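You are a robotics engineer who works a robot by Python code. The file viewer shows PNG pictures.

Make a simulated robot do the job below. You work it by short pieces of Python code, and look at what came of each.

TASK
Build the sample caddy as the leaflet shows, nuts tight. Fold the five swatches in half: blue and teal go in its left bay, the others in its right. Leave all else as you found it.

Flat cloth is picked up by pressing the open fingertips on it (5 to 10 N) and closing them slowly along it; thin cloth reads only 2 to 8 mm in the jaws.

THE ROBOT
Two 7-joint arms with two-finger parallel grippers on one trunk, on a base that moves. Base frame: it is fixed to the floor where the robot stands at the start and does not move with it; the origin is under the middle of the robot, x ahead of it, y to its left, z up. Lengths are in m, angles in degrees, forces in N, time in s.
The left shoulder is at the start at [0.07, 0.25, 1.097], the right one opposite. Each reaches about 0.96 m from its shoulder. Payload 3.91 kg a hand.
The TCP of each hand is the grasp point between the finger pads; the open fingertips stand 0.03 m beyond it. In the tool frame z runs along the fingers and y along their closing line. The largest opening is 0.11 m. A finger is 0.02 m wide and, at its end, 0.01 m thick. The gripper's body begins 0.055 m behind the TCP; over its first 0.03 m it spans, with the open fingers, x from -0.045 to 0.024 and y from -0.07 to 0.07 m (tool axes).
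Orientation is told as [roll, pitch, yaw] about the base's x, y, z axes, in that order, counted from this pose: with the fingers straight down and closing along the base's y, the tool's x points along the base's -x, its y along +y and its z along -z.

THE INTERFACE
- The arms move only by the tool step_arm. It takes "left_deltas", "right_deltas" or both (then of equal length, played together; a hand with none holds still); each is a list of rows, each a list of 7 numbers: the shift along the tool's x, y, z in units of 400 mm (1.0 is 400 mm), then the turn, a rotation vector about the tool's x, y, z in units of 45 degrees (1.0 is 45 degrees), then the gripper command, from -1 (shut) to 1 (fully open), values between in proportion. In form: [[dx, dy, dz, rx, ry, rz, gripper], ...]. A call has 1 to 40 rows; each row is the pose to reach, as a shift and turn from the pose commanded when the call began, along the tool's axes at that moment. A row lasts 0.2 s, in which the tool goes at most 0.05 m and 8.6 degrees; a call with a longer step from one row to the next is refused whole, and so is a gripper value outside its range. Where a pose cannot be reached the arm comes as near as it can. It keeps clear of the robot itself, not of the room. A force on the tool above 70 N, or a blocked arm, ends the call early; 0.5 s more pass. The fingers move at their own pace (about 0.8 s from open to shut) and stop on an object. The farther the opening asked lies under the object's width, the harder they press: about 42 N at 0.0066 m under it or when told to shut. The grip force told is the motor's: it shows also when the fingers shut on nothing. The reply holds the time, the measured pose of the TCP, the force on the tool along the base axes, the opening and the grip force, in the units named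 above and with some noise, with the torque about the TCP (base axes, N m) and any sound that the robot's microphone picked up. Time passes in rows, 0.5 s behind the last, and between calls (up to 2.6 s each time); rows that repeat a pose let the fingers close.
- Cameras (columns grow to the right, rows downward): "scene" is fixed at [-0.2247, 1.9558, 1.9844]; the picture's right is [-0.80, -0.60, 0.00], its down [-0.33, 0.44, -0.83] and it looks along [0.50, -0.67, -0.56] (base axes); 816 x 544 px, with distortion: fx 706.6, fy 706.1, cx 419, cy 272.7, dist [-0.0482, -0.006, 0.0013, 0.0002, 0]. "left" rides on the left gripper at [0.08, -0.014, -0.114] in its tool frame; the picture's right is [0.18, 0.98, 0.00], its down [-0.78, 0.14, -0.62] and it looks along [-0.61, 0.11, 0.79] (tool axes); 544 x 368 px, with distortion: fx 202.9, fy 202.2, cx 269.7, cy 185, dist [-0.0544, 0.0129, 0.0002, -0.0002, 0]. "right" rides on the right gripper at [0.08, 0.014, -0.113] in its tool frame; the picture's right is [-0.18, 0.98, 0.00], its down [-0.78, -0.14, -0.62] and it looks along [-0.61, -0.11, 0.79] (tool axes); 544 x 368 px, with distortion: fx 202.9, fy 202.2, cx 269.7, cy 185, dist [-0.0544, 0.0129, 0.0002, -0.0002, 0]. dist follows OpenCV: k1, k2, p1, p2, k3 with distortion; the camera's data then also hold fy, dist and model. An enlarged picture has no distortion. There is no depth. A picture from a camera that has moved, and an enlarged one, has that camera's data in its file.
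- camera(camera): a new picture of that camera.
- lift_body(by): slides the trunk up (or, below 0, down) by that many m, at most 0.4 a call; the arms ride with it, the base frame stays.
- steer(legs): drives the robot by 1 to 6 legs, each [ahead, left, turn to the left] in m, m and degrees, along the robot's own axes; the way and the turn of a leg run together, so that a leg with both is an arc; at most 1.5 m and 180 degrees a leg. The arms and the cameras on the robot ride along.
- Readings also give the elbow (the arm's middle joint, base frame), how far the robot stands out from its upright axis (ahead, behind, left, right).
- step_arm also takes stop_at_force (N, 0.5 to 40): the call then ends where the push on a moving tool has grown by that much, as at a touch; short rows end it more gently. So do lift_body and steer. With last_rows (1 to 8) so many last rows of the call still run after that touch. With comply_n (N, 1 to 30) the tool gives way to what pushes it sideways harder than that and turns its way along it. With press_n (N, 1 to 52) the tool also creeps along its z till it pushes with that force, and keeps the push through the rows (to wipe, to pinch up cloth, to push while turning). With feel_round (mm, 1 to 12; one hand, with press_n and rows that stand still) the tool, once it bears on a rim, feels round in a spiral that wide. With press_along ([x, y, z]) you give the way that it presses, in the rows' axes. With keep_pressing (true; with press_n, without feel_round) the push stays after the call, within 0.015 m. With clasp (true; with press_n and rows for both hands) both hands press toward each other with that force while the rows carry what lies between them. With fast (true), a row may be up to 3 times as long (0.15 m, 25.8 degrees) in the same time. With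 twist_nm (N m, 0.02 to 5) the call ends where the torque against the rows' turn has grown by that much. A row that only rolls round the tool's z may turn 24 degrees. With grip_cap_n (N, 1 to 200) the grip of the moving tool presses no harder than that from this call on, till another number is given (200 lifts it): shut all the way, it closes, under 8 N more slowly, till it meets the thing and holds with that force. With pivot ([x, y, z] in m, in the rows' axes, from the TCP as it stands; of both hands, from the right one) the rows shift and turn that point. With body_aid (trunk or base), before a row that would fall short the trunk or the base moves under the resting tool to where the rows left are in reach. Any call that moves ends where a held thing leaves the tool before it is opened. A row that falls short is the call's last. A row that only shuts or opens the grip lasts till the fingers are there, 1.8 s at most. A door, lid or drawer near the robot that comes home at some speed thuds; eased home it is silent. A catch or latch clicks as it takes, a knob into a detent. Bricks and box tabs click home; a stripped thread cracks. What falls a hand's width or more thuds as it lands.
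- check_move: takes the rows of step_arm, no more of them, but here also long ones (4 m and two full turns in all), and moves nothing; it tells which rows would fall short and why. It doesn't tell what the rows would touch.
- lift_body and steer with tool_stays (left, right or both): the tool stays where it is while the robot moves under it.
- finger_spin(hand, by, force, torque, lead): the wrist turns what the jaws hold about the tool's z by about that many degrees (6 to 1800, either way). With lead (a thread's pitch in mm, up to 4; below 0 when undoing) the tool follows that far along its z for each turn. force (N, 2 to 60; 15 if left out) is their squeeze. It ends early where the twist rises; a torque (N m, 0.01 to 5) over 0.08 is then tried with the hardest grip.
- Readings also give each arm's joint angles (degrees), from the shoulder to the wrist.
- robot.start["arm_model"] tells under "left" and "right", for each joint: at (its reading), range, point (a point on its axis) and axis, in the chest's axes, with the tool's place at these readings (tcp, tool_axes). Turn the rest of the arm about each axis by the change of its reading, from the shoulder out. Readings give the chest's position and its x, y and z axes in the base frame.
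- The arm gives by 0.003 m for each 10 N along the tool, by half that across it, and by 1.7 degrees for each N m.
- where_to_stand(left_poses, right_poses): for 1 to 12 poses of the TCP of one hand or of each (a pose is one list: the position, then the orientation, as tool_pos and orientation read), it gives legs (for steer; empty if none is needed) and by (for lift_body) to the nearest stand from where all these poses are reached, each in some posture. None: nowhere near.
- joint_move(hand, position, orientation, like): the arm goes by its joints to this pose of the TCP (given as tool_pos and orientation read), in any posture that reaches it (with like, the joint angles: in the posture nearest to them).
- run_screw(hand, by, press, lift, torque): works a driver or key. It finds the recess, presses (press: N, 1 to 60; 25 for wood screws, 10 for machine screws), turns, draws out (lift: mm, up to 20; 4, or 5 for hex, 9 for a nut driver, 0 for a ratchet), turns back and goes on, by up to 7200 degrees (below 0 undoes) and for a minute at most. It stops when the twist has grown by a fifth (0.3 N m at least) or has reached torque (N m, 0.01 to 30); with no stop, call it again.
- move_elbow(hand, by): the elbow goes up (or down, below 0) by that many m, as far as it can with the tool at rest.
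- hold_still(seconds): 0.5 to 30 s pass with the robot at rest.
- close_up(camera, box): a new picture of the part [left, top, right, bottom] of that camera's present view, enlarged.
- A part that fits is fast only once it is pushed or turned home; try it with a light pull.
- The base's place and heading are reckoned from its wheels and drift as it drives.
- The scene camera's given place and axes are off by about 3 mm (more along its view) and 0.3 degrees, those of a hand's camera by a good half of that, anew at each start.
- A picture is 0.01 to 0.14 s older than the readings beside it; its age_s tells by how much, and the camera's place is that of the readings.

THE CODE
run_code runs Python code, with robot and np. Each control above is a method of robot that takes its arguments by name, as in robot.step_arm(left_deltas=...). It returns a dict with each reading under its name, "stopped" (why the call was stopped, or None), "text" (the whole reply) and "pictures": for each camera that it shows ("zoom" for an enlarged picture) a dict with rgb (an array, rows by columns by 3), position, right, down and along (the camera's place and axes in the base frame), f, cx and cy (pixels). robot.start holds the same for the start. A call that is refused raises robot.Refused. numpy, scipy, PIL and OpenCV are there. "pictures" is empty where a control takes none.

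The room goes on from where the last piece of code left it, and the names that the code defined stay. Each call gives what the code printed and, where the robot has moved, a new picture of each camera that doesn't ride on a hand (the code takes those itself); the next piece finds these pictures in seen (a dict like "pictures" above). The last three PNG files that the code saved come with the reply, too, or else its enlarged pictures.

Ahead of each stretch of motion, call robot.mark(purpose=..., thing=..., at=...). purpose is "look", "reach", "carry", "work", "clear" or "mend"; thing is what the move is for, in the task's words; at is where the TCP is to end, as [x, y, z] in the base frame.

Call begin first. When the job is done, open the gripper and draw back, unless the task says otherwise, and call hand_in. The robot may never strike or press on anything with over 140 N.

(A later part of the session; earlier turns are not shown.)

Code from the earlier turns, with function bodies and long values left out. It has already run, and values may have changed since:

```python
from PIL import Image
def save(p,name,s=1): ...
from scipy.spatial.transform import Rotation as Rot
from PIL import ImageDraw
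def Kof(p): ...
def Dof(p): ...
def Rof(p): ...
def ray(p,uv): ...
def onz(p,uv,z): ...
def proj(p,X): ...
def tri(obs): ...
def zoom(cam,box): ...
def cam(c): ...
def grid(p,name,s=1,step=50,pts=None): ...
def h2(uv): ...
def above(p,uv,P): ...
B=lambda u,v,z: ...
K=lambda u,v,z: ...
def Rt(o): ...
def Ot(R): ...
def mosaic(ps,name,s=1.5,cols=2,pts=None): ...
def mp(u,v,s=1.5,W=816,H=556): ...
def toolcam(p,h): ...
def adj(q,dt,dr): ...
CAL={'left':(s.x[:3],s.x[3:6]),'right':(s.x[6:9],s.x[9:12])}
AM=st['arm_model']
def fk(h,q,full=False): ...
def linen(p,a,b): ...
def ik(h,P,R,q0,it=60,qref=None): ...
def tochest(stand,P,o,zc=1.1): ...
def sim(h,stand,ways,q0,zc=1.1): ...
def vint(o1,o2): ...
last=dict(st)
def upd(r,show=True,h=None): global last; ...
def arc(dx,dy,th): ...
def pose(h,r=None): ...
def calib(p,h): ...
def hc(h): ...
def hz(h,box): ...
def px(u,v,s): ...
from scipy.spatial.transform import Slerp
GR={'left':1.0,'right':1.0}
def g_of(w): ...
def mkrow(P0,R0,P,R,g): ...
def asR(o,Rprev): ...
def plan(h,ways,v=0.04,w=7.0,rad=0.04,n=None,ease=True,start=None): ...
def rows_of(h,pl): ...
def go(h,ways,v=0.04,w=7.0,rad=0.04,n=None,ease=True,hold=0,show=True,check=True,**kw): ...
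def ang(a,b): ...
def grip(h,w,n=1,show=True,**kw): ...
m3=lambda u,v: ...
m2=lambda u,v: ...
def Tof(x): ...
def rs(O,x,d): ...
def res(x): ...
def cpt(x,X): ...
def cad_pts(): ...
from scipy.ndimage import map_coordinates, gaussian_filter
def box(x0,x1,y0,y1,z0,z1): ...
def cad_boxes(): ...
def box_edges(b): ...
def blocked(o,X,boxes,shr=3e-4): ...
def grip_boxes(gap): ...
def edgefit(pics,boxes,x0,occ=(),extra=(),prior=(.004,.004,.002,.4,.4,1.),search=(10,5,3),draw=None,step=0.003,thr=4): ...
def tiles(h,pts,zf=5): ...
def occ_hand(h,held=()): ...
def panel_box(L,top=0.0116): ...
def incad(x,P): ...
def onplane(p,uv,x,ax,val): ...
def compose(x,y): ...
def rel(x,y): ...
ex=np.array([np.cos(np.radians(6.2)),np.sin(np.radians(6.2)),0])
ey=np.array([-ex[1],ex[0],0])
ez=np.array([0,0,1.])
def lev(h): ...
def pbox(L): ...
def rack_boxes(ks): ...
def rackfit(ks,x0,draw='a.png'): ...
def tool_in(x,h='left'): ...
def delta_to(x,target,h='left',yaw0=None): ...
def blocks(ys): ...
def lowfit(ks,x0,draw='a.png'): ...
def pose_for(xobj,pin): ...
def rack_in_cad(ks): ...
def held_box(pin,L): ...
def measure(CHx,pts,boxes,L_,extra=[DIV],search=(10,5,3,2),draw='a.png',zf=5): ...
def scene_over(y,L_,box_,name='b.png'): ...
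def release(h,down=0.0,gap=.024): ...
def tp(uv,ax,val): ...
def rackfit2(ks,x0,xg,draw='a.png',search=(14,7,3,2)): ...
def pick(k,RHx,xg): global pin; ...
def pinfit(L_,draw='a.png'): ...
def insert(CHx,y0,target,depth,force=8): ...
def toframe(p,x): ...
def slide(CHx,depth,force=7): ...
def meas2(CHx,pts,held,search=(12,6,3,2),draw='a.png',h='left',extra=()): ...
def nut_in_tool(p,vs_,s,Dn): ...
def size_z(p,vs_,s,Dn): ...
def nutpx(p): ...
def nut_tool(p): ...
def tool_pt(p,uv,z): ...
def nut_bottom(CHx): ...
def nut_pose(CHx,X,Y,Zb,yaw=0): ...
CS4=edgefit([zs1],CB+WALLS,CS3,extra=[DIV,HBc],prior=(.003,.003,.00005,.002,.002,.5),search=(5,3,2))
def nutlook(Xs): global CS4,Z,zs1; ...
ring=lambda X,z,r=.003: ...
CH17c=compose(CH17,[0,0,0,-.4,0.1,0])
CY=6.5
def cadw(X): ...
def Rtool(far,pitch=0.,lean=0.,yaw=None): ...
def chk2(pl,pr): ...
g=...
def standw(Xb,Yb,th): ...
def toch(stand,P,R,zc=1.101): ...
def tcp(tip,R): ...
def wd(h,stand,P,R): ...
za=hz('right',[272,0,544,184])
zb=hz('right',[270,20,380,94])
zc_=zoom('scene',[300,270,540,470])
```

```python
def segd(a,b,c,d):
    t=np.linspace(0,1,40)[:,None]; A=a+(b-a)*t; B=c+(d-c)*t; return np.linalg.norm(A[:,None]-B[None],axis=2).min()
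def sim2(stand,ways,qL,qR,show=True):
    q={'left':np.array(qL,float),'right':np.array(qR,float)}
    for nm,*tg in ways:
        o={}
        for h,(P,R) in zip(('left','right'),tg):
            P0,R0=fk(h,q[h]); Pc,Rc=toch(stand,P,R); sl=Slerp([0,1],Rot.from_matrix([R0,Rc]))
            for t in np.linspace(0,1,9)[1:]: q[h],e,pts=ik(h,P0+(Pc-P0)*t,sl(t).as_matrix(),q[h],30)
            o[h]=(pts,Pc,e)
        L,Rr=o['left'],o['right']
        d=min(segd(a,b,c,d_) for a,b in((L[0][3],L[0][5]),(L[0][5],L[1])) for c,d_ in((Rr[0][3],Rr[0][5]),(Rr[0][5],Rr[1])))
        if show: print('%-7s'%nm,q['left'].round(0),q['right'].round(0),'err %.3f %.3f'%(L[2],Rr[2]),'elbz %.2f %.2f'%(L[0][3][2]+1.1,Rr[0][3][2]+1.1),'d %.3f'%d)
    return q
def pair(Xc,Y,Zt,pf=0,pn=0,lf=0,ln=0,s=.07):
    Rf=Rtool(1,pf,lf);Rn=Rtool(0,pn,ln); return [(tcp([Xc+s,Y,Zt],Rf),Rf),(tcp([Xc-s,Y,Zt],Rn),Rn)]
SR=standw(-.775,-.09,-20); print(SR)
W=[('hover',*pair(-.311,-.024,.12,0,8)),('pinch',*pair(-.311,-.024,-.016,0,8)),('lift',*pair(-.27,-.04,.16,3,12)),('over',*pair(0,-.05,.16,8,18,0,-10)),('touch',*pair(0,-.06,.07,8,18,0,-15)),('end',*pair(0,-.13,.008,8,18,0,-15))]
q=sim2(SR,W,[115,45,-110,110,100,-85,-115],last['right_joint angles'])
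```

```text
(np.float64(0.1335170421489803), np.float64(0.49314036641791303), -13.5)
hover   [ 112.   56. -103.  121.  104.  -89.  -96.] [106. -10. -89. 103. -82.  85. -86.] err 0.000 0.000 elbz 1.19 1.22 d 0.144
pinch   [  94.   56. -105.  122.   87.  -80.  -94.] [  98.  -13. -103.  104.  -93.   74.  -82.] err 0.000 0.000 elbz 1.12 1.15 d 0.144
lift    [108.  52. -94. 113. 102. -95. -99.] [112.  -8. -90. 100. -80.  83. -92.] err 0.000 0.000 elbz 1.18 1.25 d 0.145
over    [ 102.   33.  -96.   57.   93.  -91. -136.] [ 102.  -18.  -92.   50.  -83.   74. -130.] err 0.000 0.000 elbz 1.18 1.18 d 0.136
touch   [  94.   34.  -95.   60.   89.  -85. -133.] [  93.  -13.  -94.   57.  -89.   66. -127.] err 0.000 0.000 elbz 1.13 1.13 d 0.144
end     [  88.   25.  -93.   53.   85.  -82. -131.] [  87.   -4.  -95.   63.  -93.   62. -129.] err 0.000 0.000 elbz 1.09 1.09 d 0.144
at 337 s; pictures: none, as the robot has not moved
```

```python
def fromch(stand,p,zc=1.101):
    Rz=Rot.from_euler('z',stand[2],degrees=True).as_matrix()
    return Rz@(np.array(p)+np.array([.026,0,-.009]))+np.array([stand[0],stand[1],zc])
CC=[*CH17c[:3],0,0,CY]
for th,Yb in((-20,-.09),(-17,-.08),(-17,-.05),(-14,-.06)):
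    print(th,Yb); sim2(standw(-.775,Yb,th),W,[115,45,-110,110,100,-85,-115],last['right_joint angles'])
S0=(.1156,.6425,-38.9)
P,R=pose('left'); qa,_,_=ik('left',*toch(S0,P+ez*.09,R),last['left_joint angles'])
SR=standw(-.775,-.08,-17)
Pt,Rt_=pair(-.311,-.024,.16,0,8)[0]
for q0 in([115,50,-105,120,100,-85,-100],[135,60,-120,120,110,-85,-100]):
  qb,_,_=ik('left',*toch(SR,Pt,Rt_),q0); print(qa.round(0),qb.round(0))
  for t in np.linspace(0,1,11):
    p,Rm,pts,_=fk('left',qa+(qb-qa)*t,True); print(round(t,1),incad(CC,fromch(SR,p)),Ot(Rm).round(0),incad(CC,fromch(SR,pts[3])))
```

```text
-20 -0.09
hover   [ 112.   56. -103.  121.  104.  -89.  -96.] [106. -10. -89. 103. -82.  85. -86.] err 0.000 0.000 elbz 1.19 1.22 d 0.144
pinch   [  94.   56. -105.  122.   87.  -80.  -94.] [  98.  -13. -103.  104.  -93.   74.  -82.] err 0.000 0.000 elbz 1.12 1.15 d 0.144
lift    [108.  52. -94. 113. 102. -95. -99.] [112.  -8. -90. 100. -80.  83. -92.] err 0.000 0.000 elbz 1.18 1.25 d 0.145
over    [ 102.   33.  -96.   57.   93.  -91. -136.] [ 102.  -18.  -92.   50.  -83.   74. -130.] err 0.000 0.000 elbz 1.18 1.18 d 0.136
touch   [  94.   34.  -95.   60.   89.  -85. -133.] [  93.  -13.  -94.   57.  -89.   66. -127.] err 0.000 0.000 elbz 1.13 1.13 d 0.144
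end     [  88.   25.  -93.   53.   85.  -82. -131.] [  87.   -4.  -95.   63.  -93.   62. -129.] err 0.000 0.000 elbz 1.09 1.09 d 0.144
-17 -0.08
hover   [ 111.   50. -102.  118.  105.  -88.  -97.] [106.  -6. -89. 106. -82.  85. -85.] err 0.000 0.000 elbz 1.20 1.22 d 0.144
pinch   [  94.   50. -105.  119.   88.  -79.  -94.] [  98.   -9. -104.  107.  -94.   74.  -80.] err 0.000 0.000 elbz 1.12 1.16 d 0.144
lift    [ 108.   46.  -94.  110.  103.  -94. -100.] [112.  -3. -90. 103. -79.  83. -91.] err 0.000 0.000 elbz 1.19 1.26 d 0.145
over    [ 102.   26.  -96.   52.   94.  -91. -138.] [ 102.  -11.  -93.   56.  -84.   74. -127.] err 0.000 0.000 elbz 1.18 1.19 d 0.133
touch   [  94.   27.  -94.   55.   89.  -85. -135.] [  93.   -7.  -94.   62.  -89.   65. -125.] err 0.000 0.000 elbz 1.13 1.13 d 0.144
end     [  88.   17.  -92.   46.   85.  -82. -134.] [  88.    2.  -96.   68.  -93.   62. -127.] err 0.000 0.000 elbz 1.09 1.09 d 0.144
-17 -0.05
hover   [ 110.   45. -102.  116.  105.  -87.  -95.] [106.  -2. -89. 110. -82.  85. -85.] err 0.000 0.000 elbz 1.20 1.21 d 0.144
pinch   [  94.   45. -105.  117.   89.  -79.  -92.] [  98.   -4. -104.  111.  -95.   74.  -81.] err 0.000 0.000 elbz 1.12 1.16 d 0.144
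lift    [108.  42. -95. 108. 103. -93. -98.] [112.   1. -91. 106. -79.  83. -92.] err 0.000 0.000 elbz 1.20 1.26 d 0.145
over    [ 101.   22.  -96.   49.   94.  -91. -137.] [ 102.   -7.  -93.   59.  -84.   74. -128.] err 0.000 0.000 elbz 1.18 1.19 d 0.134
touch   [  93.   23.  -94.   51.   89.  -85. -134.] [  93.   -3.  -94.   65.  -89.   65. -126.] err 0.000 0.000 elbz 1.13 1.13 d 0.144
end     [  87.   13.  -92.   41.   85.  -82. -135.] [  88.    5.  -95.   70.  -93.   62. -129.] err 0.000 0.000 elbz 1.09 1.09 d 0.144
-14 -0.06
hover   [ 110.   42. -102.  114.  105.  -86.  -96.] [106.  -0. -90. 111. -82.  85. -83.] err 0.000 0.000 elbz 1.21 1.22 d 0.144
pinch   [  94.   42. -104.  115.   89.  -79.  -94.] [  98.   -3. -104.  112.  -95.   74.  -78.] err 0.000 0.000 elbz 1.12 1.16 d 0.144
lift    [ 107.   39.  -94.  106.  103.  -93. -100.] [113.   3. -91. 107. -79.  83. -89.] err 0.000 0.000 elbz 1.20 1.26 d 0.145
over    [ 101.   18.  -96.   44.   94.  -91. -140.] [ 102.   -4.  -93.   62.  -85.   74. -125.] err 0.000 0.000 elbz 1.18 1.19 d 0.129
touch   [  93.   19.  -94.   47.   89.  -85. -137.] [  94.    0.  -95.   68.  -90.   65. -123.] err 0.000 0.000 elbz 1.13 1.13 d 0.144
end     [  87.    8.  -91.   36.   85.  -82. -138.] [  88.    8.  -96.   73.  -94.   62. -126.] err 0.000 0.000 elbz 1.09 1.09 d 0.144
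[ -25.  120.   35.  103.  120.  -91. -114.] [ 116.   49. -103.  116.  109.  -90.  -98.]
0.0 [-0.1673  0.1804  0.262 ] [   1.   -1. -142.] [-0.4383  0.4329  0.4386]
0.1 [-0.1813  0.242   0.2532] [   5.   -2. -134.] [-0.4828  0.4727  0.41  ]
0.2 [-0.1953  0.2756  0.2277] [   9.   -6. -129.] [-0.5105  0.5007  0.3657]
0.3 [-0.2034  0.2778  0.1948] [  13.  -11. -128.] [-0.5176  0.5151  0.3147]
0.4 [-0.2046  0.2509  0.1651] [  17.  -15. -130.] [-0.5037  0.5154  0.2667]
0.5 [-0.2028  0.2021  0.1466] [  20.  -18. -135.] [-0.4722  0.5027  0.231 ]
0.6 [-0.2031  0.1415  0.1418] [  22.  -19. -142.] [-0.4291  0.4791  0.2148]
0.7 [-0.2093  0.0801  0.1482] [  20.  -17. -149.] [-0.3828  0.4477  0.2224]
0.8 [-0.2209  0.0277  0.1606] [  16.  -13. -156.] [-0.3424  0.4118  0.2543]
0.9 [-0.2335 -0.0084  0.1746] [   9.   -7. -160.] [-0.3162  0.3749  0.3074]
1.0 [-0.241 -0.024  0.19 ] [   0.    0. -163.] [-0.311   0.3399  0.3756]
[ -25.  120.   35.  103.  120.  -91. -114.] [ 126.   46. -116.  116.  114.  -82. -101.]
0.0 [-0.1673  0.1804  0.262 ] [   1.   -1. -142.] [-0.4383  0.4329  0.4386]
0.1 [-0.1813  0.2436  0.2517] [   5.   -3. -134.] [-0.4854  0.4744  0.4089]
0.2 [-0.1948  0.2752  0.2235] [  11.   -7. -129.] [-0.5136  0.5029  0.3619]
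0.3 [-0.2014  0.2716  0.1885] [  16.  -12. -129.] [-0.5185  0.5163  0.3085]
0.4 [-0.2013  0.2365  0.1591] [  21.  -17. -132.] [-0.5003  0.5144  0.2603]
0.5 [-0.1997  0.1792  0.1432] [  24.  -20. -138.] [-0.4638  0.4987  0.2279]
0.6 [-0.2028  0.1126  0.1421] [  26.  -20. -146.] [-0.4171  0.4721  0.219 ]
0.7 [-0.213   0.0499  0.1506] [  24.  -18. -153.] [-0.3705  0.4384  0.2372]
0.8 [-0.2275  0.0019  0.1626] [  19.  -13. -159.] [-0.3345  0.4017  0.2814]
0.9 [-0.239  -0.0239  0.1747] [  10.   -7. -162.] [-0.3185  0.3657  0.346 ]
1.0 [-0.241 -0.024  0.19 ] [   0.    0. -163.] [-0.3289  0.3335  0.4225]
at 337 s; pictures: none, as the robot has not moved
```

```python
def drive_to(stand,show=True):
    x,y,hd=last['robot x, y, heading']; d=Rot.from_euler('z',-hd,degrees=True).apply([stand[0]-x,stand[1]-y,0])
    r=robot.steer(legs=[arc(d[0],d[1],stand[2]-hd)]); upd(r,show); print('base',last['robot x, y, heading'],'aim',np.round(stand,4)); return r
P,R=pose('left'); T=P+ez*.09-ex*.02
robot.mark(purpose='clear',thing='nut',at=T.tolist())
go('left',[(P+ez*.03,None,None),(T,None,.045)],v=.035,rad=.015)
SR=standw(-.775,-.07,-20)
robot.mark(purpose='reach',thing='yellow swatch',at=cadw([-.241,-.024,.014]).tolist())
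drive_to(SR)
```

```text
left pos [0.7562, 0.6551, 1.1013] ori [0.7, -1.0, 178.5] F [0.3, 0.3, -0.1] M [-0.01, 0.04, -0.02] gap 0.0452 gf 0.0 q [-22.9, 119.1, 35.1, 107.4, 119.1, -89.8, -110.8] elb [0.6161, 1.002, 1.283]
t 338.1 stopped None {"left joints allow a turn about the tool's z of": [60.0, -300.0]}
left pos [0.7033, 0.8004, 1.1021] ori [0.6, -1.0, -156.1] F [0.1, 0.1, -0.1] M [-0.01, 0.02, 0.0] gap 0.0452 gf 0.2 q [-21.2, 119.2, 35.5, 109.6, 119.4, -90.3, -108.7] elb [0.4219, 1.0551, 1.2861]
right pos [0.6764, 0.322, 0.9872] ori [-0.1, -0.2, -12.9] F [0.4, 0.3, 0.1] M [-0.04, 0.05, 0.01] gap 0.11 gf 0.1 q [94.6, 27.5, -83.7, 99.7, -85.3, 96.7, -107.7] elb [0.454, 0.0079, 1.1319]
t 340.2 stopped None {}
base [0.1331, 0.5161, -13.5] aim [  0.1313   0.513  -13.5   ]
at 340 s; pictures: scene
```

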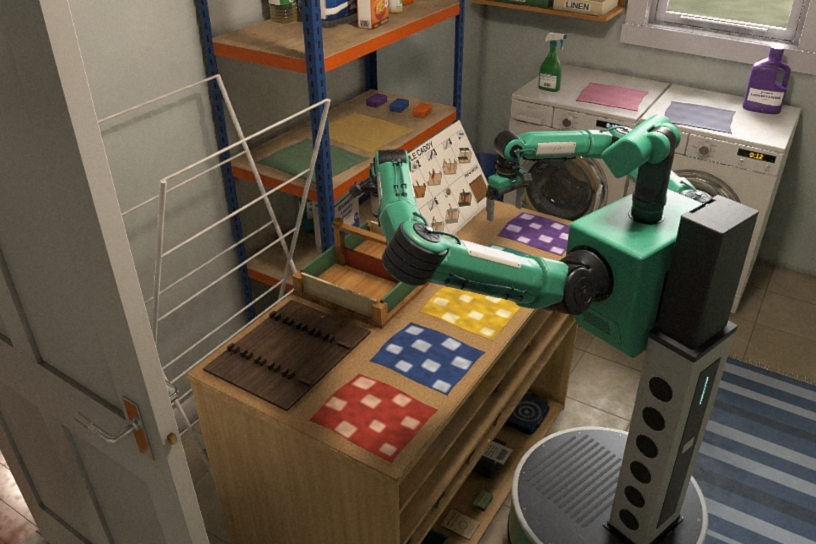

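```python
pl_=hc('left'); pr_=hc('right')
SW={'purple':[(0.536,0.037),(0.763,0.051),(0.75,0.238),(0.523,0.223)],'teal':[(0.514,0.274),(0.74,0.29),(0.728,0.477),(0.501,0.461)],'yellow':[(0.492,0.512),(0.715,0.531),(0.705,0.714),(0.479,0.699)],'blue':[(0.467,0.752),(0.695,0.766),(0.682,0.953),(0.455,0.939)],'red':[(0.445,0.99),(0.672,1.005),(0.658,1.192),(0.433,1.176)]}
SWc={k:np.array([incad([*CS4[:3],0,0,5.55],[x,y,.821]) for x,y in v]) for k,v in SW.items()}
for k,v in SWc.items(): print(k,v.mean(0),np.degrees(np.arctan2(*((v[1]+v[2]-v[0]-v[3])[[1,0]]))))
allp=cadw(np.vstack(list(SWc.values())))
grid(pl_,'a.png',2.5,pts=np.vstack([allp,cpt(CH17c,cad_pts())])); grid(pr_,'b.png',2.5,pts=np.vstack([allp,cpt(CH17c,cad_pts())]))
print(CAL)
```

```text
purple [-0.3116 -0.5032 -0.0158] -1.895102970943527
teal [-0.3107 -0.2639 -0.0158] -1.5093281272740622
yellow [-0.3106 -0.0243 -0.0158] -1.2196084359327934
blue [-0.3104  0.2153 -0.0158] -2.0285466230777525
red [-0.31    0.4547 -0.0158] -1.6265661539390328
{'left': (array([-0.0005,  0.001 ,  0.0033]), array([ 0.0021,  0.0024, -0.0012])), 'right': (array([-0.0036, -0.0011,  0.0036]), array([ 0.0007, -0.0026, -0.0013]))}
at 340 s; pictures: a.png, b.png
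```

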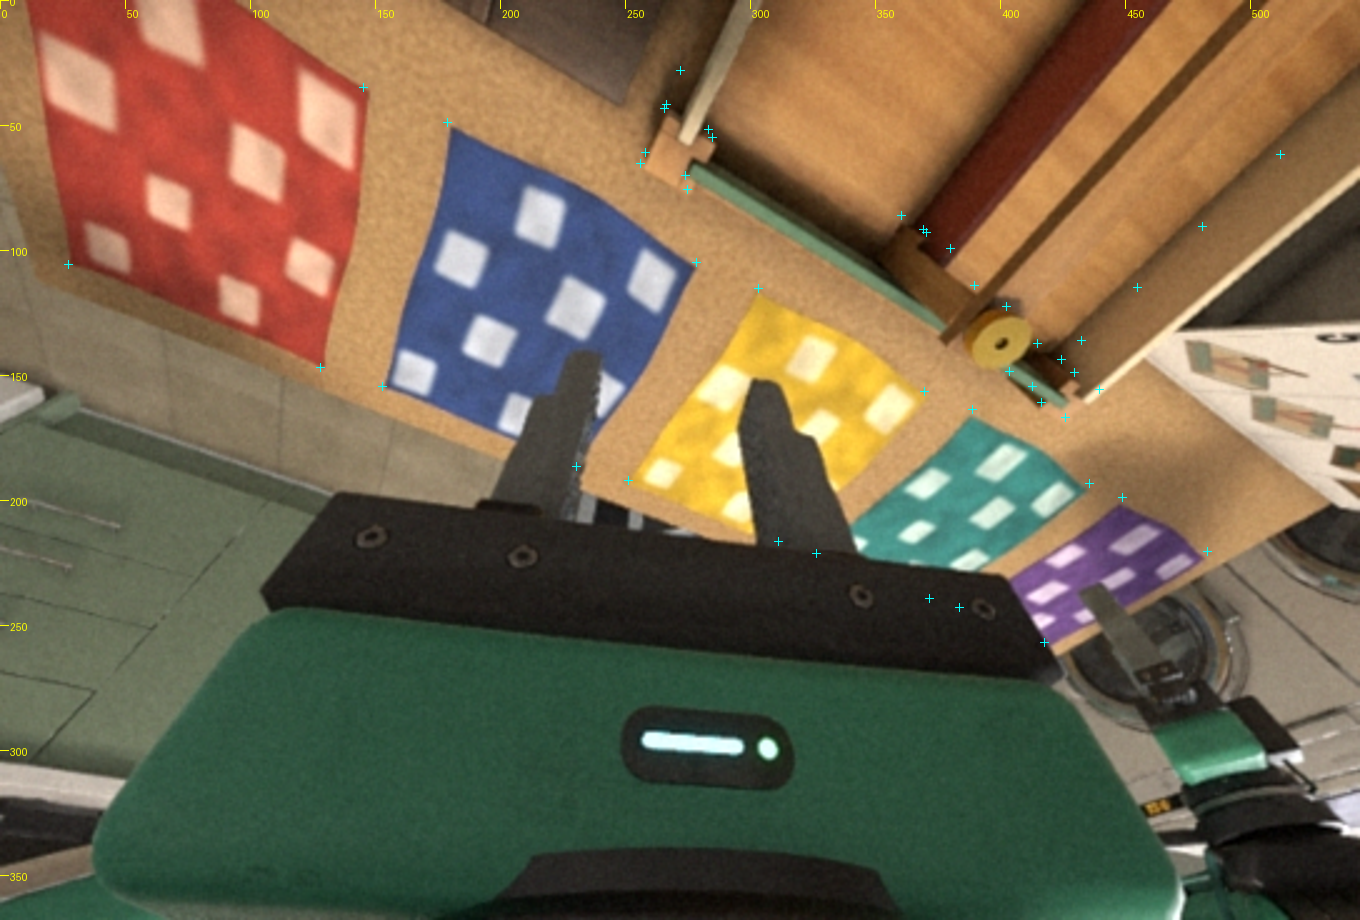

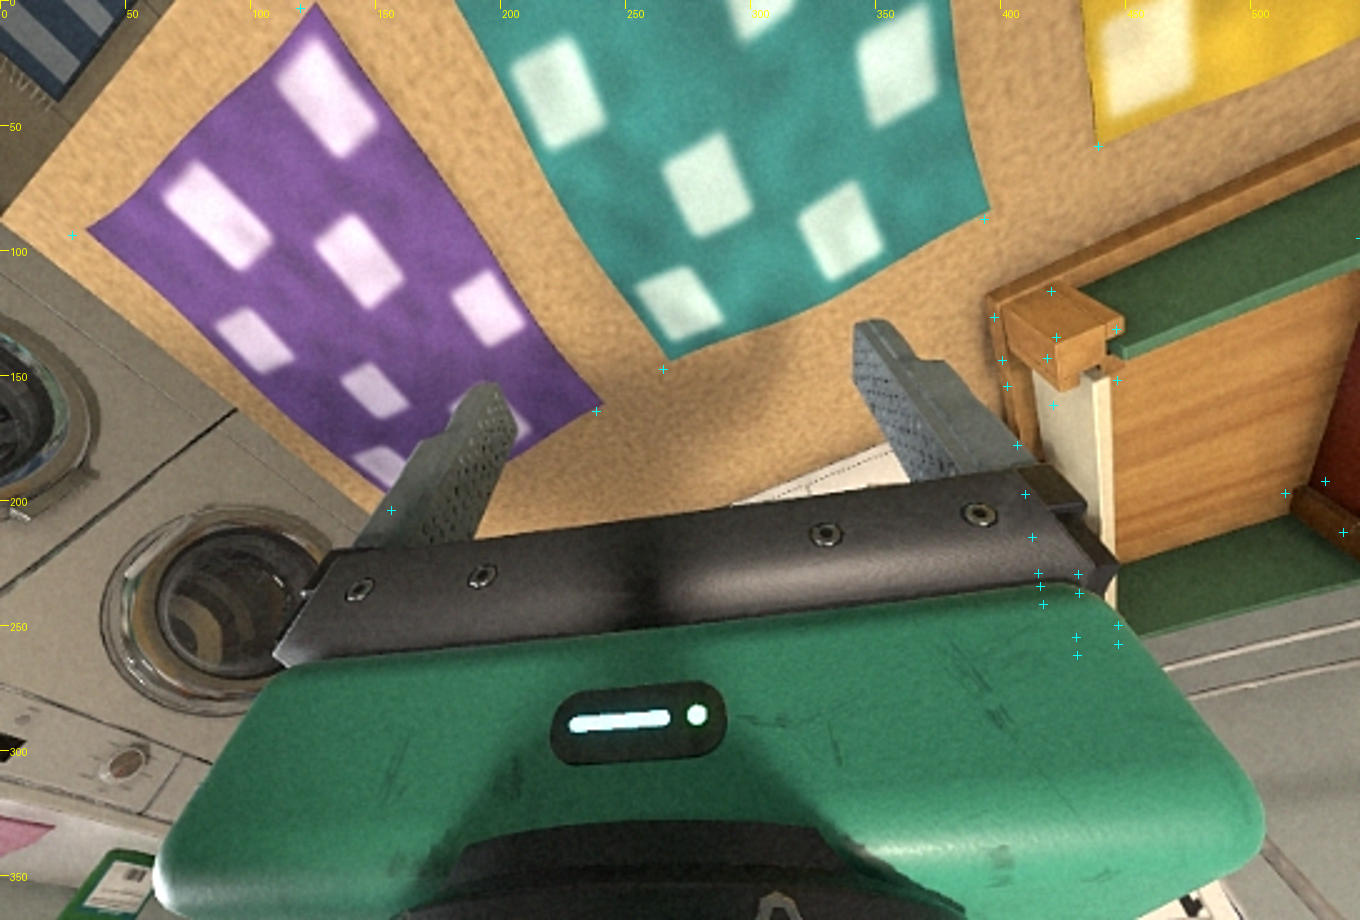

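```python
def curstand(): return tuple(last['robot x, y, heading'])
Pt,Rt_=pair(-.313,-.024,.15,0,8)[0]
qb,e,_=ik('left',*toch(curstand(),Pt,Rt_),[112,52,-103,120,104,-88,-98]); print(qb.round(0),e)
qa=np.array(last['left_joint angles'])
print([np.round(incad(CC,fromch(curstand(),fk('left',qa+(qb-qa)*t)[0])),3).tolist() for t in np.linspace(0,1,9)])
robot.mark(purpose='reach',thing='yellow swatch',at=Pt.tolist())
r=robot.joint_move(hand='left',position=Pt.tolist(),orientation=[float(v) for v in Ot(Rt_)],like=qb.tolist()); upd(r)
```

```text
[ 114.   52. -101.  119.  108.  -90.  -95.] 5.48891726431336e-06
[[-0.187, 0.143, 0.273], [-0.194, 0.21, 0.257], [-0.203, 0.237, 0.223], [-0.206, 0.223, 0.186], [-0.206, 0.174, 0.16], [-0.21, 0.109, 0.151], [-0.221, 0.044, 0.156], [-0.235, -0.003, 0.166], [-0.243, -0.024, 0.18]]
left pos [0.6546, 0.6194, 1.0183] ori [0.0, 0.0, -173.7] F [0.0, -0.2, -0.2] M [0.04, 0.0, -0.01] gap 0.0452 gf 0.0 q [111.6, 51.2, -96.6, 120.5, 105.8, -92.4, -91.4] elb [0.5671, 0.9741, 1.1971]
right pos [0.6763, 0.3223, 0.9873] ori [-0.1, -0.2, -12.9] F [0.4, 0.2, 0.0] M [-0.03, 0.05, 0.01] gap 0.11 gf 0.1 q [94.5, 27.4, -83.6, 99.8, -85.3, 96.9, -107.6] elb [0.454, 0.009, 1.132]
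t 346.8 stopped None {}
at 347 s; pictures: scene
```

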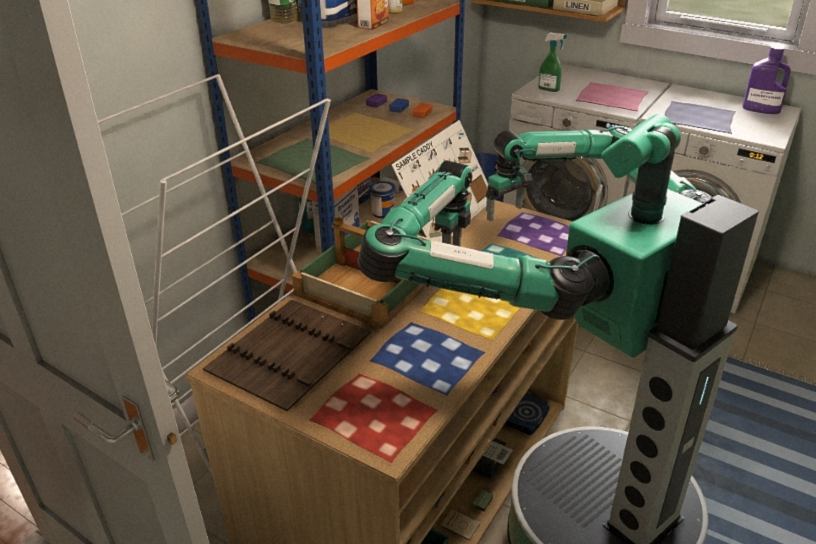

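```python
HH=('left','right')
def plan2(ways,v=.04,w=7.,rad=.04,ease=True,n=None):
    """ways: ([(PL,RL),(PR,RR)], gap or None[, v])"""
    K=[[pose(h) for h in HH]]+[wy[0] for wy in ways]; G=[[GR[h] for h in HH]]
    for wy in ways: G.append(G[-1] if len(wy)<2 or wy[1] is None else [g_of(wy[1])]*2)
    G=np.array(G); L=np.array([max(np.linalg.norm(K[i+1][j][0]-K[i][j][0]) for j in(0,1)) for i in range(len(ways))])
    seg=[max(L[i]/(ways[i][2] if len(ways[i])>2 else v),max(np.degrees(Rot.from_matrix(K[i][j][1].T@K[i+1][j][1]).magnitude()) for j in(0,1))/w,1e-3) for i in range(len(ways))]
    T=np.r_[0,np.cumsum(seg)]
    def pos(j,t):
        Ps=np.array([k[j][0] for k in K]); p=np.array([np.interp(t,T,Ps[:,k]) for k in range(3)])
        for i in range(1,len(T)-1):
            if min(L[i-1],L[i])<1e-5 or rad<=0: continue
            ta,tb=seg[i-1]*min(.5,rad/L[i-1]),seg[i]*min(.5,rad/L[i])
            if T[i]-ta<t<T[i]+tb:
                a=Ps[i]+(Ps[i-1]-Ps[i])*ta/seg[i-1]; b=Ps[i]+(Ps[i+1]-Ps[i])*tb/seg[i]
                u=.5*(t-T[i]+ta)/ta if t<T[i] else .5+.5*(t-T[i])/tb
                p=(1-u)**2*a+2*u*(1-u)*Ps[i]+u*u*b
        return p
    N=n or max(1,int(np.ceil(T[-1]+(1.5 if ease and T[-1]>1.5 else 0))))
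    wts=np.ones(N)
    if ease and N>=4: wts[0]=.55; wts[-1]=.35; wts[-2]=.7
    ts=np.minimum(np.cumsum(wts)/wts.sum()*T[-1],T[-1]); out=[]
    for j in(0,1):
        sl=Slerp(T,Rot.from_matrix(np.array([k[j][1] for k in K])))
        out.append([(pos(j,t),sl(t).as_matrix(),float(np.interp(t,T,G[:,j]))) for t in ts])
    return out
def run2(pl,check=True,show=True,**kw):
    rows={h+'_deltas':rows_of(h,p) for h,p in zip(HH,pl)}
    if check:
        c=robot.check_move(**rows)
        if 'every row is in reach' not in c['text']: print('CHECK:',c['text']); raise RuntimeError('not in reach')
    r=robot.step_arm(**rows,**kw)
    for h in HH: GR[h]=rows[h+'_deltas'][-1][6]
    return upd(r,show)
def go2(ways,v=.04,w=7.,rad=.04,ease=True,n=None,**kw): return run2(plan2(ways,v,w,rad,ease,n),**kw)
def chkw(ways,g=.045): return chk2([(*wy[0],g_of(g)) for wy in ways],[(*wy[1],g_of(g)) for wy in ways])
Wy=[pair(-.313,-.024,.05,10,15),pair(-.313,-.024,-.016,10,15),pair(-.313,-.024,.1,10,15),pair(-.27,-.05,.17,10,15),pair(0,-.05,.17,10,19,0,-10),pair(0,-.055,.072,10,19,0,-15),pair(0,-.13,.008,10,19,0,-15),pair(0,-.145,.03,10,19,0,-15),pair(0,-.12,.12,10,19,0,0),pair(-.313,-.264,.12,10,15),pair(-.313,-.264,-.016,10,15)]
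print(chkw(Wy))
pl_=hc('left'); grid(pl_,'a.png',2.5,pts=np.vstack([allp,cadw([[-.243,-.024,-.016],[-.383,-.024,-.016]])]))
z1=zoom('scene',[370,150,540,263]); grid(z1,'b.png',1.6)
```

```text
every row is in reach
at 347 s; pictures: scene, a.png, b.png
```

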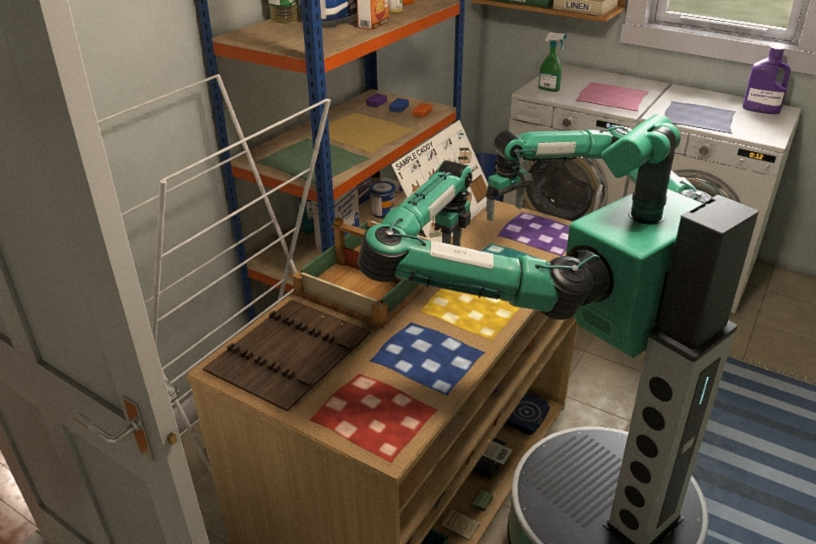

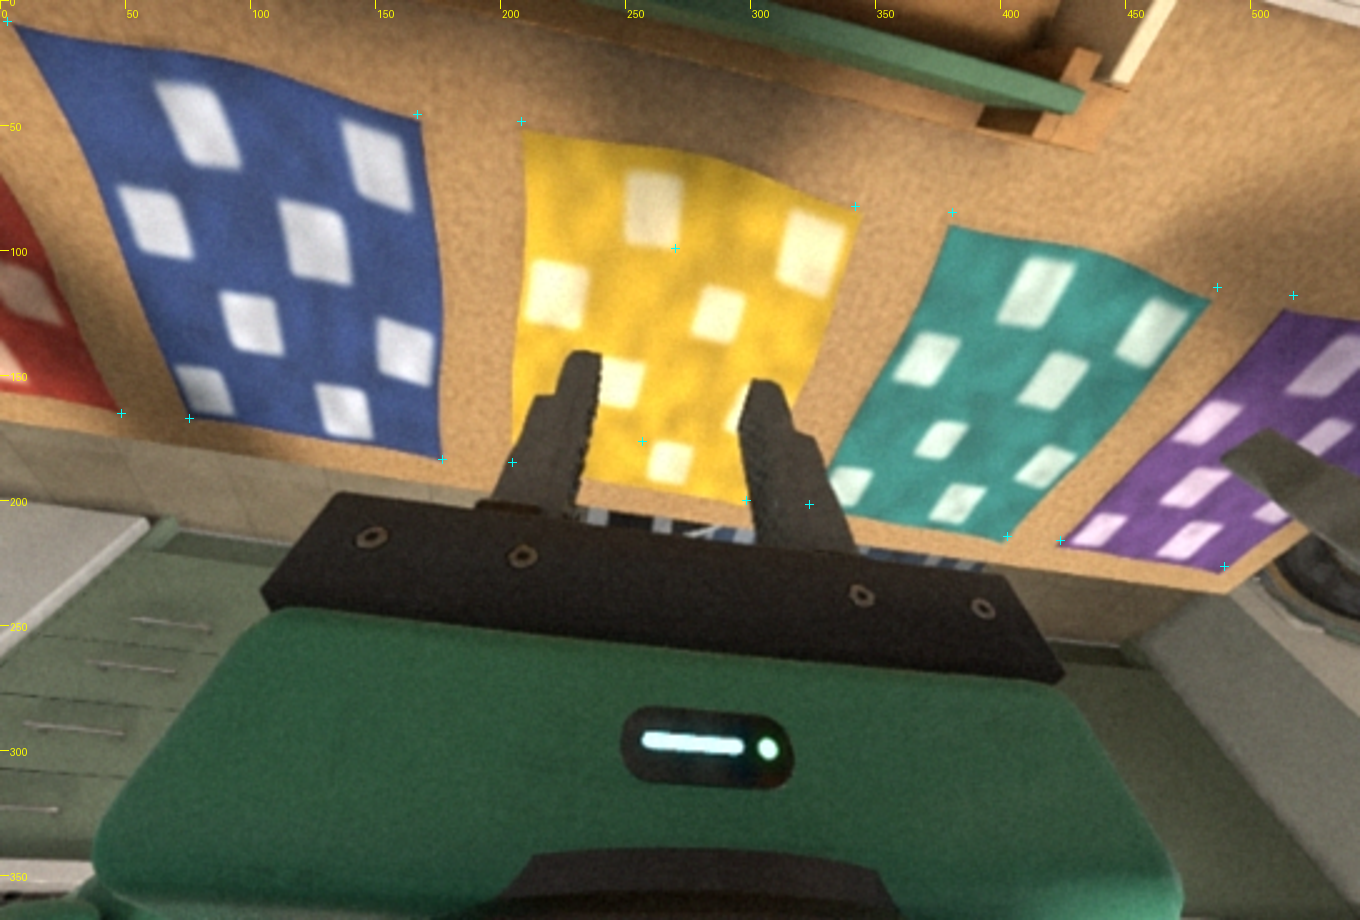

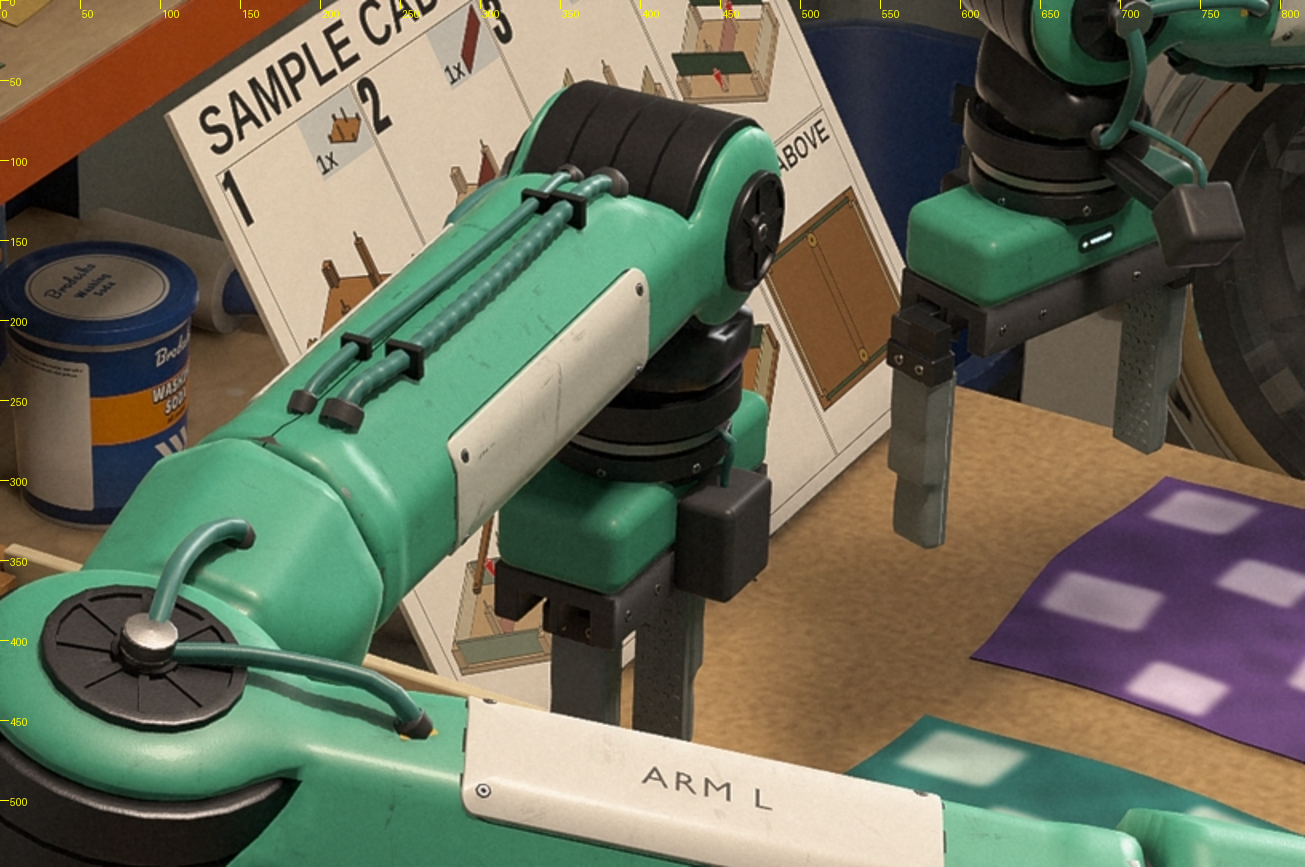

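```python
ZT=-.016
def sample(p,W):
    uv=proj(p,W); H,Wd=p['rgb'].shape[:2]; im=p['rgb'].astype(float)
    c=(W-np.array(p['position']))@Rof(p).T
    ok=(uv[:,0]>0)&(uv[:,0]<Wd-1)&(uv[:,1]>0)&(uv[:,1]<H-1)&(c[:,2]>0.01)&(np.hypot(c[:,0],c[:,1])<1.9*c[:,2])
    return np.stack([map_coordinates(im[...,k],[uv[:,1],uv[:,0]],order=1,mode='nearest') for k in range(3)],-1),ok
def top(p,X0,X1,Y0,Y1,Z=ZT,res=.0006,fr=None):
    xs=np.arange(X1,X0,-res); ys=np.arange(Y1,Y0,-res); G=np.stack(np.meshgrid(xs,ys,indexing='ij'),-1).reshape(-1,2)
    Q=np.c_[G,np.full(len(G),Z)]; c,ok=sample(p,cadw(Q) if fr is None else cpt(fr,Q)); c[~ok]=0
    im=Image.fromarray(c.reshape(len(xs),len(ys),3).clip(0,255).astype(np.uint8)); d=ImageDraw.Draw(im)
    for x in np.arange(np.ceil(X0/.05)*.05,X1,.05): v=(X1-x)/res; d.line([(0,v),(8,v)],fill=(0,255,255)); d.text((10,v-5),'%.2f'%x,fill=(0,255,255))
    for y in np.arange(np.ceil(Y0/.05)*.05,Y1,.05): u=(Y1-y)/res; d.line([(u,0),(u,8)],fill=(0,255,255)); d.text((u-10,10),'%.2f'%y,fill=(0,255,255))
    return im
def hcat(ims,name):
    M=Image.new('RGB',(sum(i.width+6 for i in ims),max(i.height for i in ims))); x=0
    for i in ims: M.paste(i,(x,0)); x+=i.width+6
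    M.save(name)
def hidden(p,W):
    m=np.zeros(len(W),bool); o=np.array(p['position'])
    for h in HH:
        for Pq,Rq,bs in occ_hand(h):
            bs=[(np.array(b[0])-.003,np.array(b[1])+.003) for b in bs]; m|=blocked(Rq.T@(o-Pq),(W-Pq)@Rq,bs,0)
    return m
def swedges(p,c):
    out={}
    for nm,ax,sg,half,oth in(('L',1,1,.0935,.1),('R',1,-1,.0935,.1),('far',0,1,.1135,.08),('near',0,-1,.1135,.08)):
        res=[]
        for t in np.linspace(-oth,oth,11):
            s=np.arange(.022,-.018,-.0004); Q=np.zeros((len(s),3)); Q[:,2]=ZT; Q[:,ax]=c[ax]+sg*(half+s); Q[:,1-ax]=c[1-ax]+t
            W=cadw(Q); col,ok=sample(p,W)
            if not ok.all() or hidden(p,W[::6]).any(): res.append(np.nan); continue
            ch=col/col.sum(1)[:,None]; d=np.linalg.norm(ch-ch[:12].mean(0),axis=1); j=np.argmax(d>max(.04,.5*np.percentile(d,90)))
            res.append(Q[j,ax] if d.max()>.06 and j>10 else np.nan)
        out[nm]=np.array(res)
    return out
def swmeas(h,c,show=True):
    p=hc(h); e=swedges(p,c); my=(e['L']+e['R'])/2; mx=(e['far']+e['near'])/2
    if show:
        for k,v in e.items(): print(h,k,np.round(v*1000))
        print('   midY',np.round(my*1000,1),'width %.3f'%np.nanmean(e['L']-e['R']),'midX',np.round(mx*1000,1))
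    return p,e
p,e=swmeas('left',[-.313,-.024])
A=pair(-.315,-.025,.03,10,15)
B=[A[0],(A[1][0]-ey*.09+ez*.045,A[1][1])]; B[0]=(pose('left')[0]*.45+A[0][0]*.55-ex*.01,A[0][1])
robot.mark(purpose='reach',thing='yellow swatch',at=A[0][0].tolist())
go2([(B,.045),(A,.045)],rad=.06)
ims=[]
for h in HH:
    p,e=swmeas(h,[-.315,-.025]); ims.append(top(p,-.47,-.15,-.17,.12))
hcat(ims,'a.png')
```

```text
left L [nan nan nan nan nan nan 67. 65. 63. 62. 63.]
left R [  nan   nan   nan   nan   nan   nan -127. -126. -126. -125. -124.]
left far [-203. -201. -198. -195. -193. -193. -194. -194. -195. -197. -197.]
left near [nan nan nan nan nan nan nan nan nan nan nan]
   midY [  nan   nan   nan   nan   nan   nan -30.  -30.8 -31.6 -31.8 -30.4] width 0.190 midX [nan nan nan nan nan nan nan nan nan nan nan]
left pos [0.6478, 0.6171, 0.8979] ori [0.2, 9.9, -173.4] F [-0.5, 0.0, -0.2] M [0.01, -0.07, 0.01] gap 0.0452 gf 0.1 q [101.1, 51.1, -104.4, 129.0, 81.0, -82.8, -81.6] elb [0.5799, 0.971, 1.1481]
right pos [0.5046, 0.6011, 0.896] ori [0.2, -15.0, 6.4] F [0.3, -0.3, 0.1] M [0.05, 0.05, 0.02] gap 0.0454 gf 0.0 q [90.4, -7.0, -93.0, 115.2, -106.7, 90.1, -77.1] elb [0.5388, 0.2298, 1.1029]
t 350.0 stopped None {"left joints allow a turn about the tool's z of": [90.0, -260.0], "right joints allow a turn about the tool's z of": [260.0, -90.0]}
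left L [nan nan nan nan nan nan nan 64. 63. 62. 62.]
left R [  nan   nan   nan   nan   nan   nan   nan   nan   nan -126. -125.]
left far [-202. -200. -198. -194. -192. -192. -192. -193. -195. -196. -196.]
left near [nan nan nan nan nan nan nan nan nan nan nan]
   midY [  nan   nan   nan   nan   nan   nan   nan   nan   nan -32.4 -31.4] width 0.188 midX [nan nan nan nan nan nan nan nan nan nan nan]
right L [74. 74. 73. 74. 73. nan nan nan nan nan nan]
right R [-108. -108. -109.   nan   nan   nan   nan   nan   nan   nan   nan]
right far [nan nan nan nan nan nan nan nan nan nan nan]
right near [-430. -428. -426. -425. -426. -426. -426. -426. -424. -424. -424.]
   midY [-16.8 -17.  -18.    nan   nan   nan   nan   nan   nan   nan   nan] width 0.182 midX [nan nan nan nan nan nan nan nan nan nan nan]
at 350 s; pictures: scene, a.png
```

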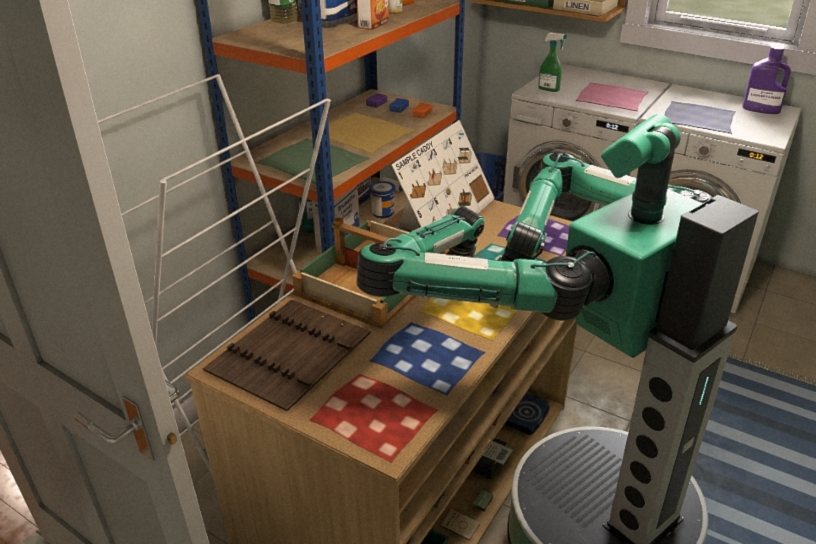

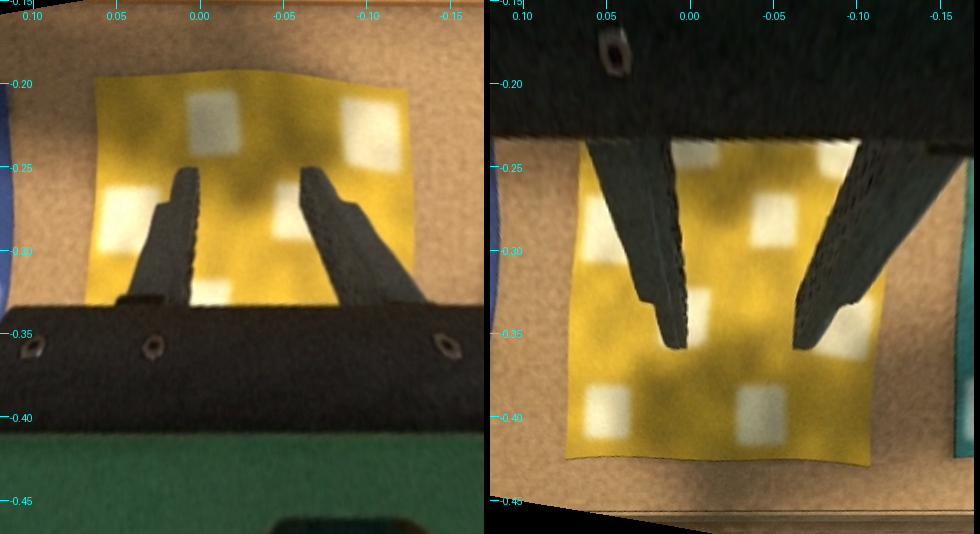

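```python
def pair2(far,near,Zt,pf=10,pn=15,lf=0,ln=0,dyaw=0):
    Rf=Rtool(1,pf,lf,CY+dyaw);Rn=Rtool(0,pn,ln,CY+dyaw); Zt=np.broadcast_to(Zt,2)
    return [(tcp([*far,Zt[0]],Rf),Rf),(tcp([*near,Zt[1]],Rn),Rn)]
def tipc(h,fr=None): P,R=pose(h); return incad(CC if fr is None else fr,P+R[:,2]*.03)
A=pair2((-.241,-.0305),(-.384,-.0195),ZT+.009,dyaw=-2.5)
robot.mark(purpose='reach',thing='yellow swatch',at=(A[0][0]-ez*.008).tolist())
go2([(A,None)],v=.02)
g=g_of(.045)
r=robot.step_arm(left_deltas=[[0,0,0,0,0,0,g]]*6,right_deltas=[[0,0,0,0,0,0,g]]*6,press_n=7); upd(r); print(r['text'])
print(tipc('left'),tipc('right'))
```

```text
left pos [0.652, 0.6118, 0.8612] ori [0.0, 10.2, -176.1] F [-0.5, -0.1, 0.1] M [0.01, -0.06, 0.01] gap 0.0452 gf 0.0 q [98.2, 49.7, -107.7, 127.7, 76.1, -79.3, -83.0] elb [0.5882, 0.963, 1.1349]
right pos [0.5062, 0.6061, 0.861] ori [-0.3, -15.1, 4.4] F [0.4, 0.3, 0.2] M [-0.04, 0.07, 0.0] gap 0.0454 gf 0.1 q [88.0, -8.4, -97.1, 113.4, -110.1, 88.7, -74.6] elb [0.5401, 0.2401, 1.0849]
t 351.8 stopped None {"left joints allow a turn about the tool's z of": [90.0, -260.0], "right joints allow a turn about the tool's z of": [260.0, -100.0]}
left pos [0.653, 0.6121, 0.8559] ori [0.0, 10.2, -175.8] F [-2.3, 2.1, 7.7] M [-0.04, 0.04, -0.05] gap 0.0446 gf 0.1 q [97.5, 49.6, -107.9, 127.2, 75.3, -78.9, -82.9] elb [0.5882, 0.962, 1.1311]
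right pos [0.5087, 0.6065, 0.8504] ori [-0.1, -15.0, 4.0] F [-1.6, -2.1, 7.3] M [0.04, 0.11, 0.07] gap 0.0452 gf 0.0 q [87.1, -8.3, -98.2, 112.5, -111.0, 87.6, -74.9] elb [0.539, 0.239, 1.0789]
t 353.7 stopped None {'left_mean force': [-1.38, 0.41, 4.55], 'right_mean force': [-0.34, -0.44, 2.43], "left joints allow a turn about the tool's z of": [90.0, -260.0], "right joints allow a turn about the tool's z of": [260.0, -100.0]}
time_s: 353.7
left_tool_pos: [0.653, 0.6121, 0.8559]
left_orientation: [0.0, 10.2, -175.8]
left_contact_force: [-2.3, 2.1, 7.7]
left_mean force: [-1.38, 0.41, 4.55]
left_moment: [-0.04, 0.04, -0.05]
left_finger_gap: 0.0446
left_grip_force: 0.1
left_joint angles: [97.5, 49.6, -107.9, 127.2, 75.3, -78.9, -82.9]
left_elbow: [0.5882, 0.962, 1.1311]
right_tool_pos: [0.5087, 0.6065, 0.8504]
right_orientation: [-0.1, -15.0, 4.0]
right_contact_force: [-1.6, -2.1, 7.3]
right_mean force: [-0.34, -0.44, 2.43]
right_moment: [0.04, 0.11, 0.07]
right_finger_gap: 0.0452
right_grip_force: 0.0
right_joint angles: [87.1, -8.3, -98.2, 112.5, -111.0, 87.6, -74.9]
right_elbow: [0.539, 0.239, 1.0789]
left joints allow a turn about the tool's z of: [90.0, -260.0]
right joints allow a turn about the tool's z of: [260.0, -100.0]
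trunk travel left (down, up): [-0.536, 0.404]
robot x, y, heading: [0.133, 0.5161, -13.5]
stands out: [0.56, 0.29, 0.63, 0.31]
chest position: [0.1456, 0.5229, 1.1027]
chest axes: [[0.9726, -0.2322, -0.0121], [0.2321, 0.9726, -0.011], [0.0143, 0.0079, 0.9999]]
[-0.2401 -0.0308 -0.012 ] [-0.3816 -0.0202 -0.017 ]
at 354 s; pictures: scene
```

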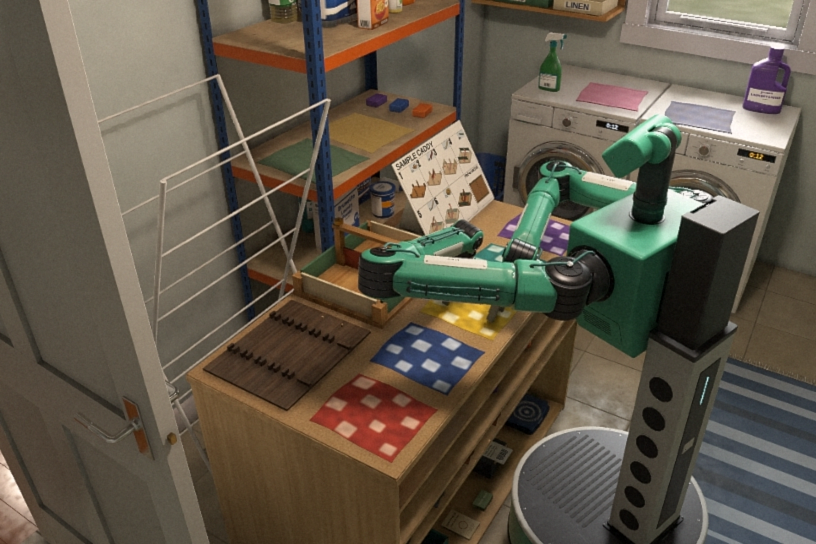

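```python
robot.mark(purpose='work',thing='yellow swatch',at=pose('left')[0].tolist())
rows=[[0,0,0,0,0,0,g_of(w)] for w in (.040,.035,.030,.025,.020,.015,.010,.005,0,0)]
r=robot.step_arm(left_deltas=rows,right_deltas=rows,press_n=7); upd(r); GR['left']=GR['right']=-1
print(tipc('left'),tipc('right'))
def views(name='a.png',box=(130,0,410,230),s=1.5):
    ims=[]
    for h in HH:
        p=hz(h,box); ims.append(Image.fromarray(p['rgb'].astype(np.uint8)).resize((int(p['rgb'].shape[1]*s),int(p['rgb'].shape[0]*s)),Image.BICUBIC))
    hcat(ims,name)
views()
z1=zoom('scene',[400,240,560,347]); grid(z1,'b.png',1.5)
```

```text
left pos [0.6535, 0.6119, 0.8558] ori [0.2, 10.1, -175.9] F [-0.2, 0.7, 6.8] M [0.05, -0.01, 0.0] gap 0.0022 gf 42.5 q [97.3, 49.7, -107.7, 127.1, 75.4, -78.9, -83.2] elb [0.588, 0.9632, 1.1309]
right pos [0.5099, 0.6071, 0.8502] ori [0.3, -14.9, 4.1] F [-0.5, 1.9, 6.4] M [0.07, 0.09, 0.0] gap 0.002 gf 42.0 q [87.1, -8.2, -98.2, 112.6, -111.2, 87.2, -75.1] elb [0.5389, 0.238, 1.0789]
t 358.1 stopped None {'left_mean force': [-0.48, -0.61, 6.9], 'right_mean force': [-0.14, 0.76, 6.98], "left joints allow a turn about the tool's z of": [90.0, -260.0], "right joints allow a turn about the tool's z of": [260.0, -100.0]}
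[-0.2397 -0.0312 -0.0121] [-0.3804 -0.0195 -0.0172]
at 358 s; pictures: scene, a.png, b.png
```

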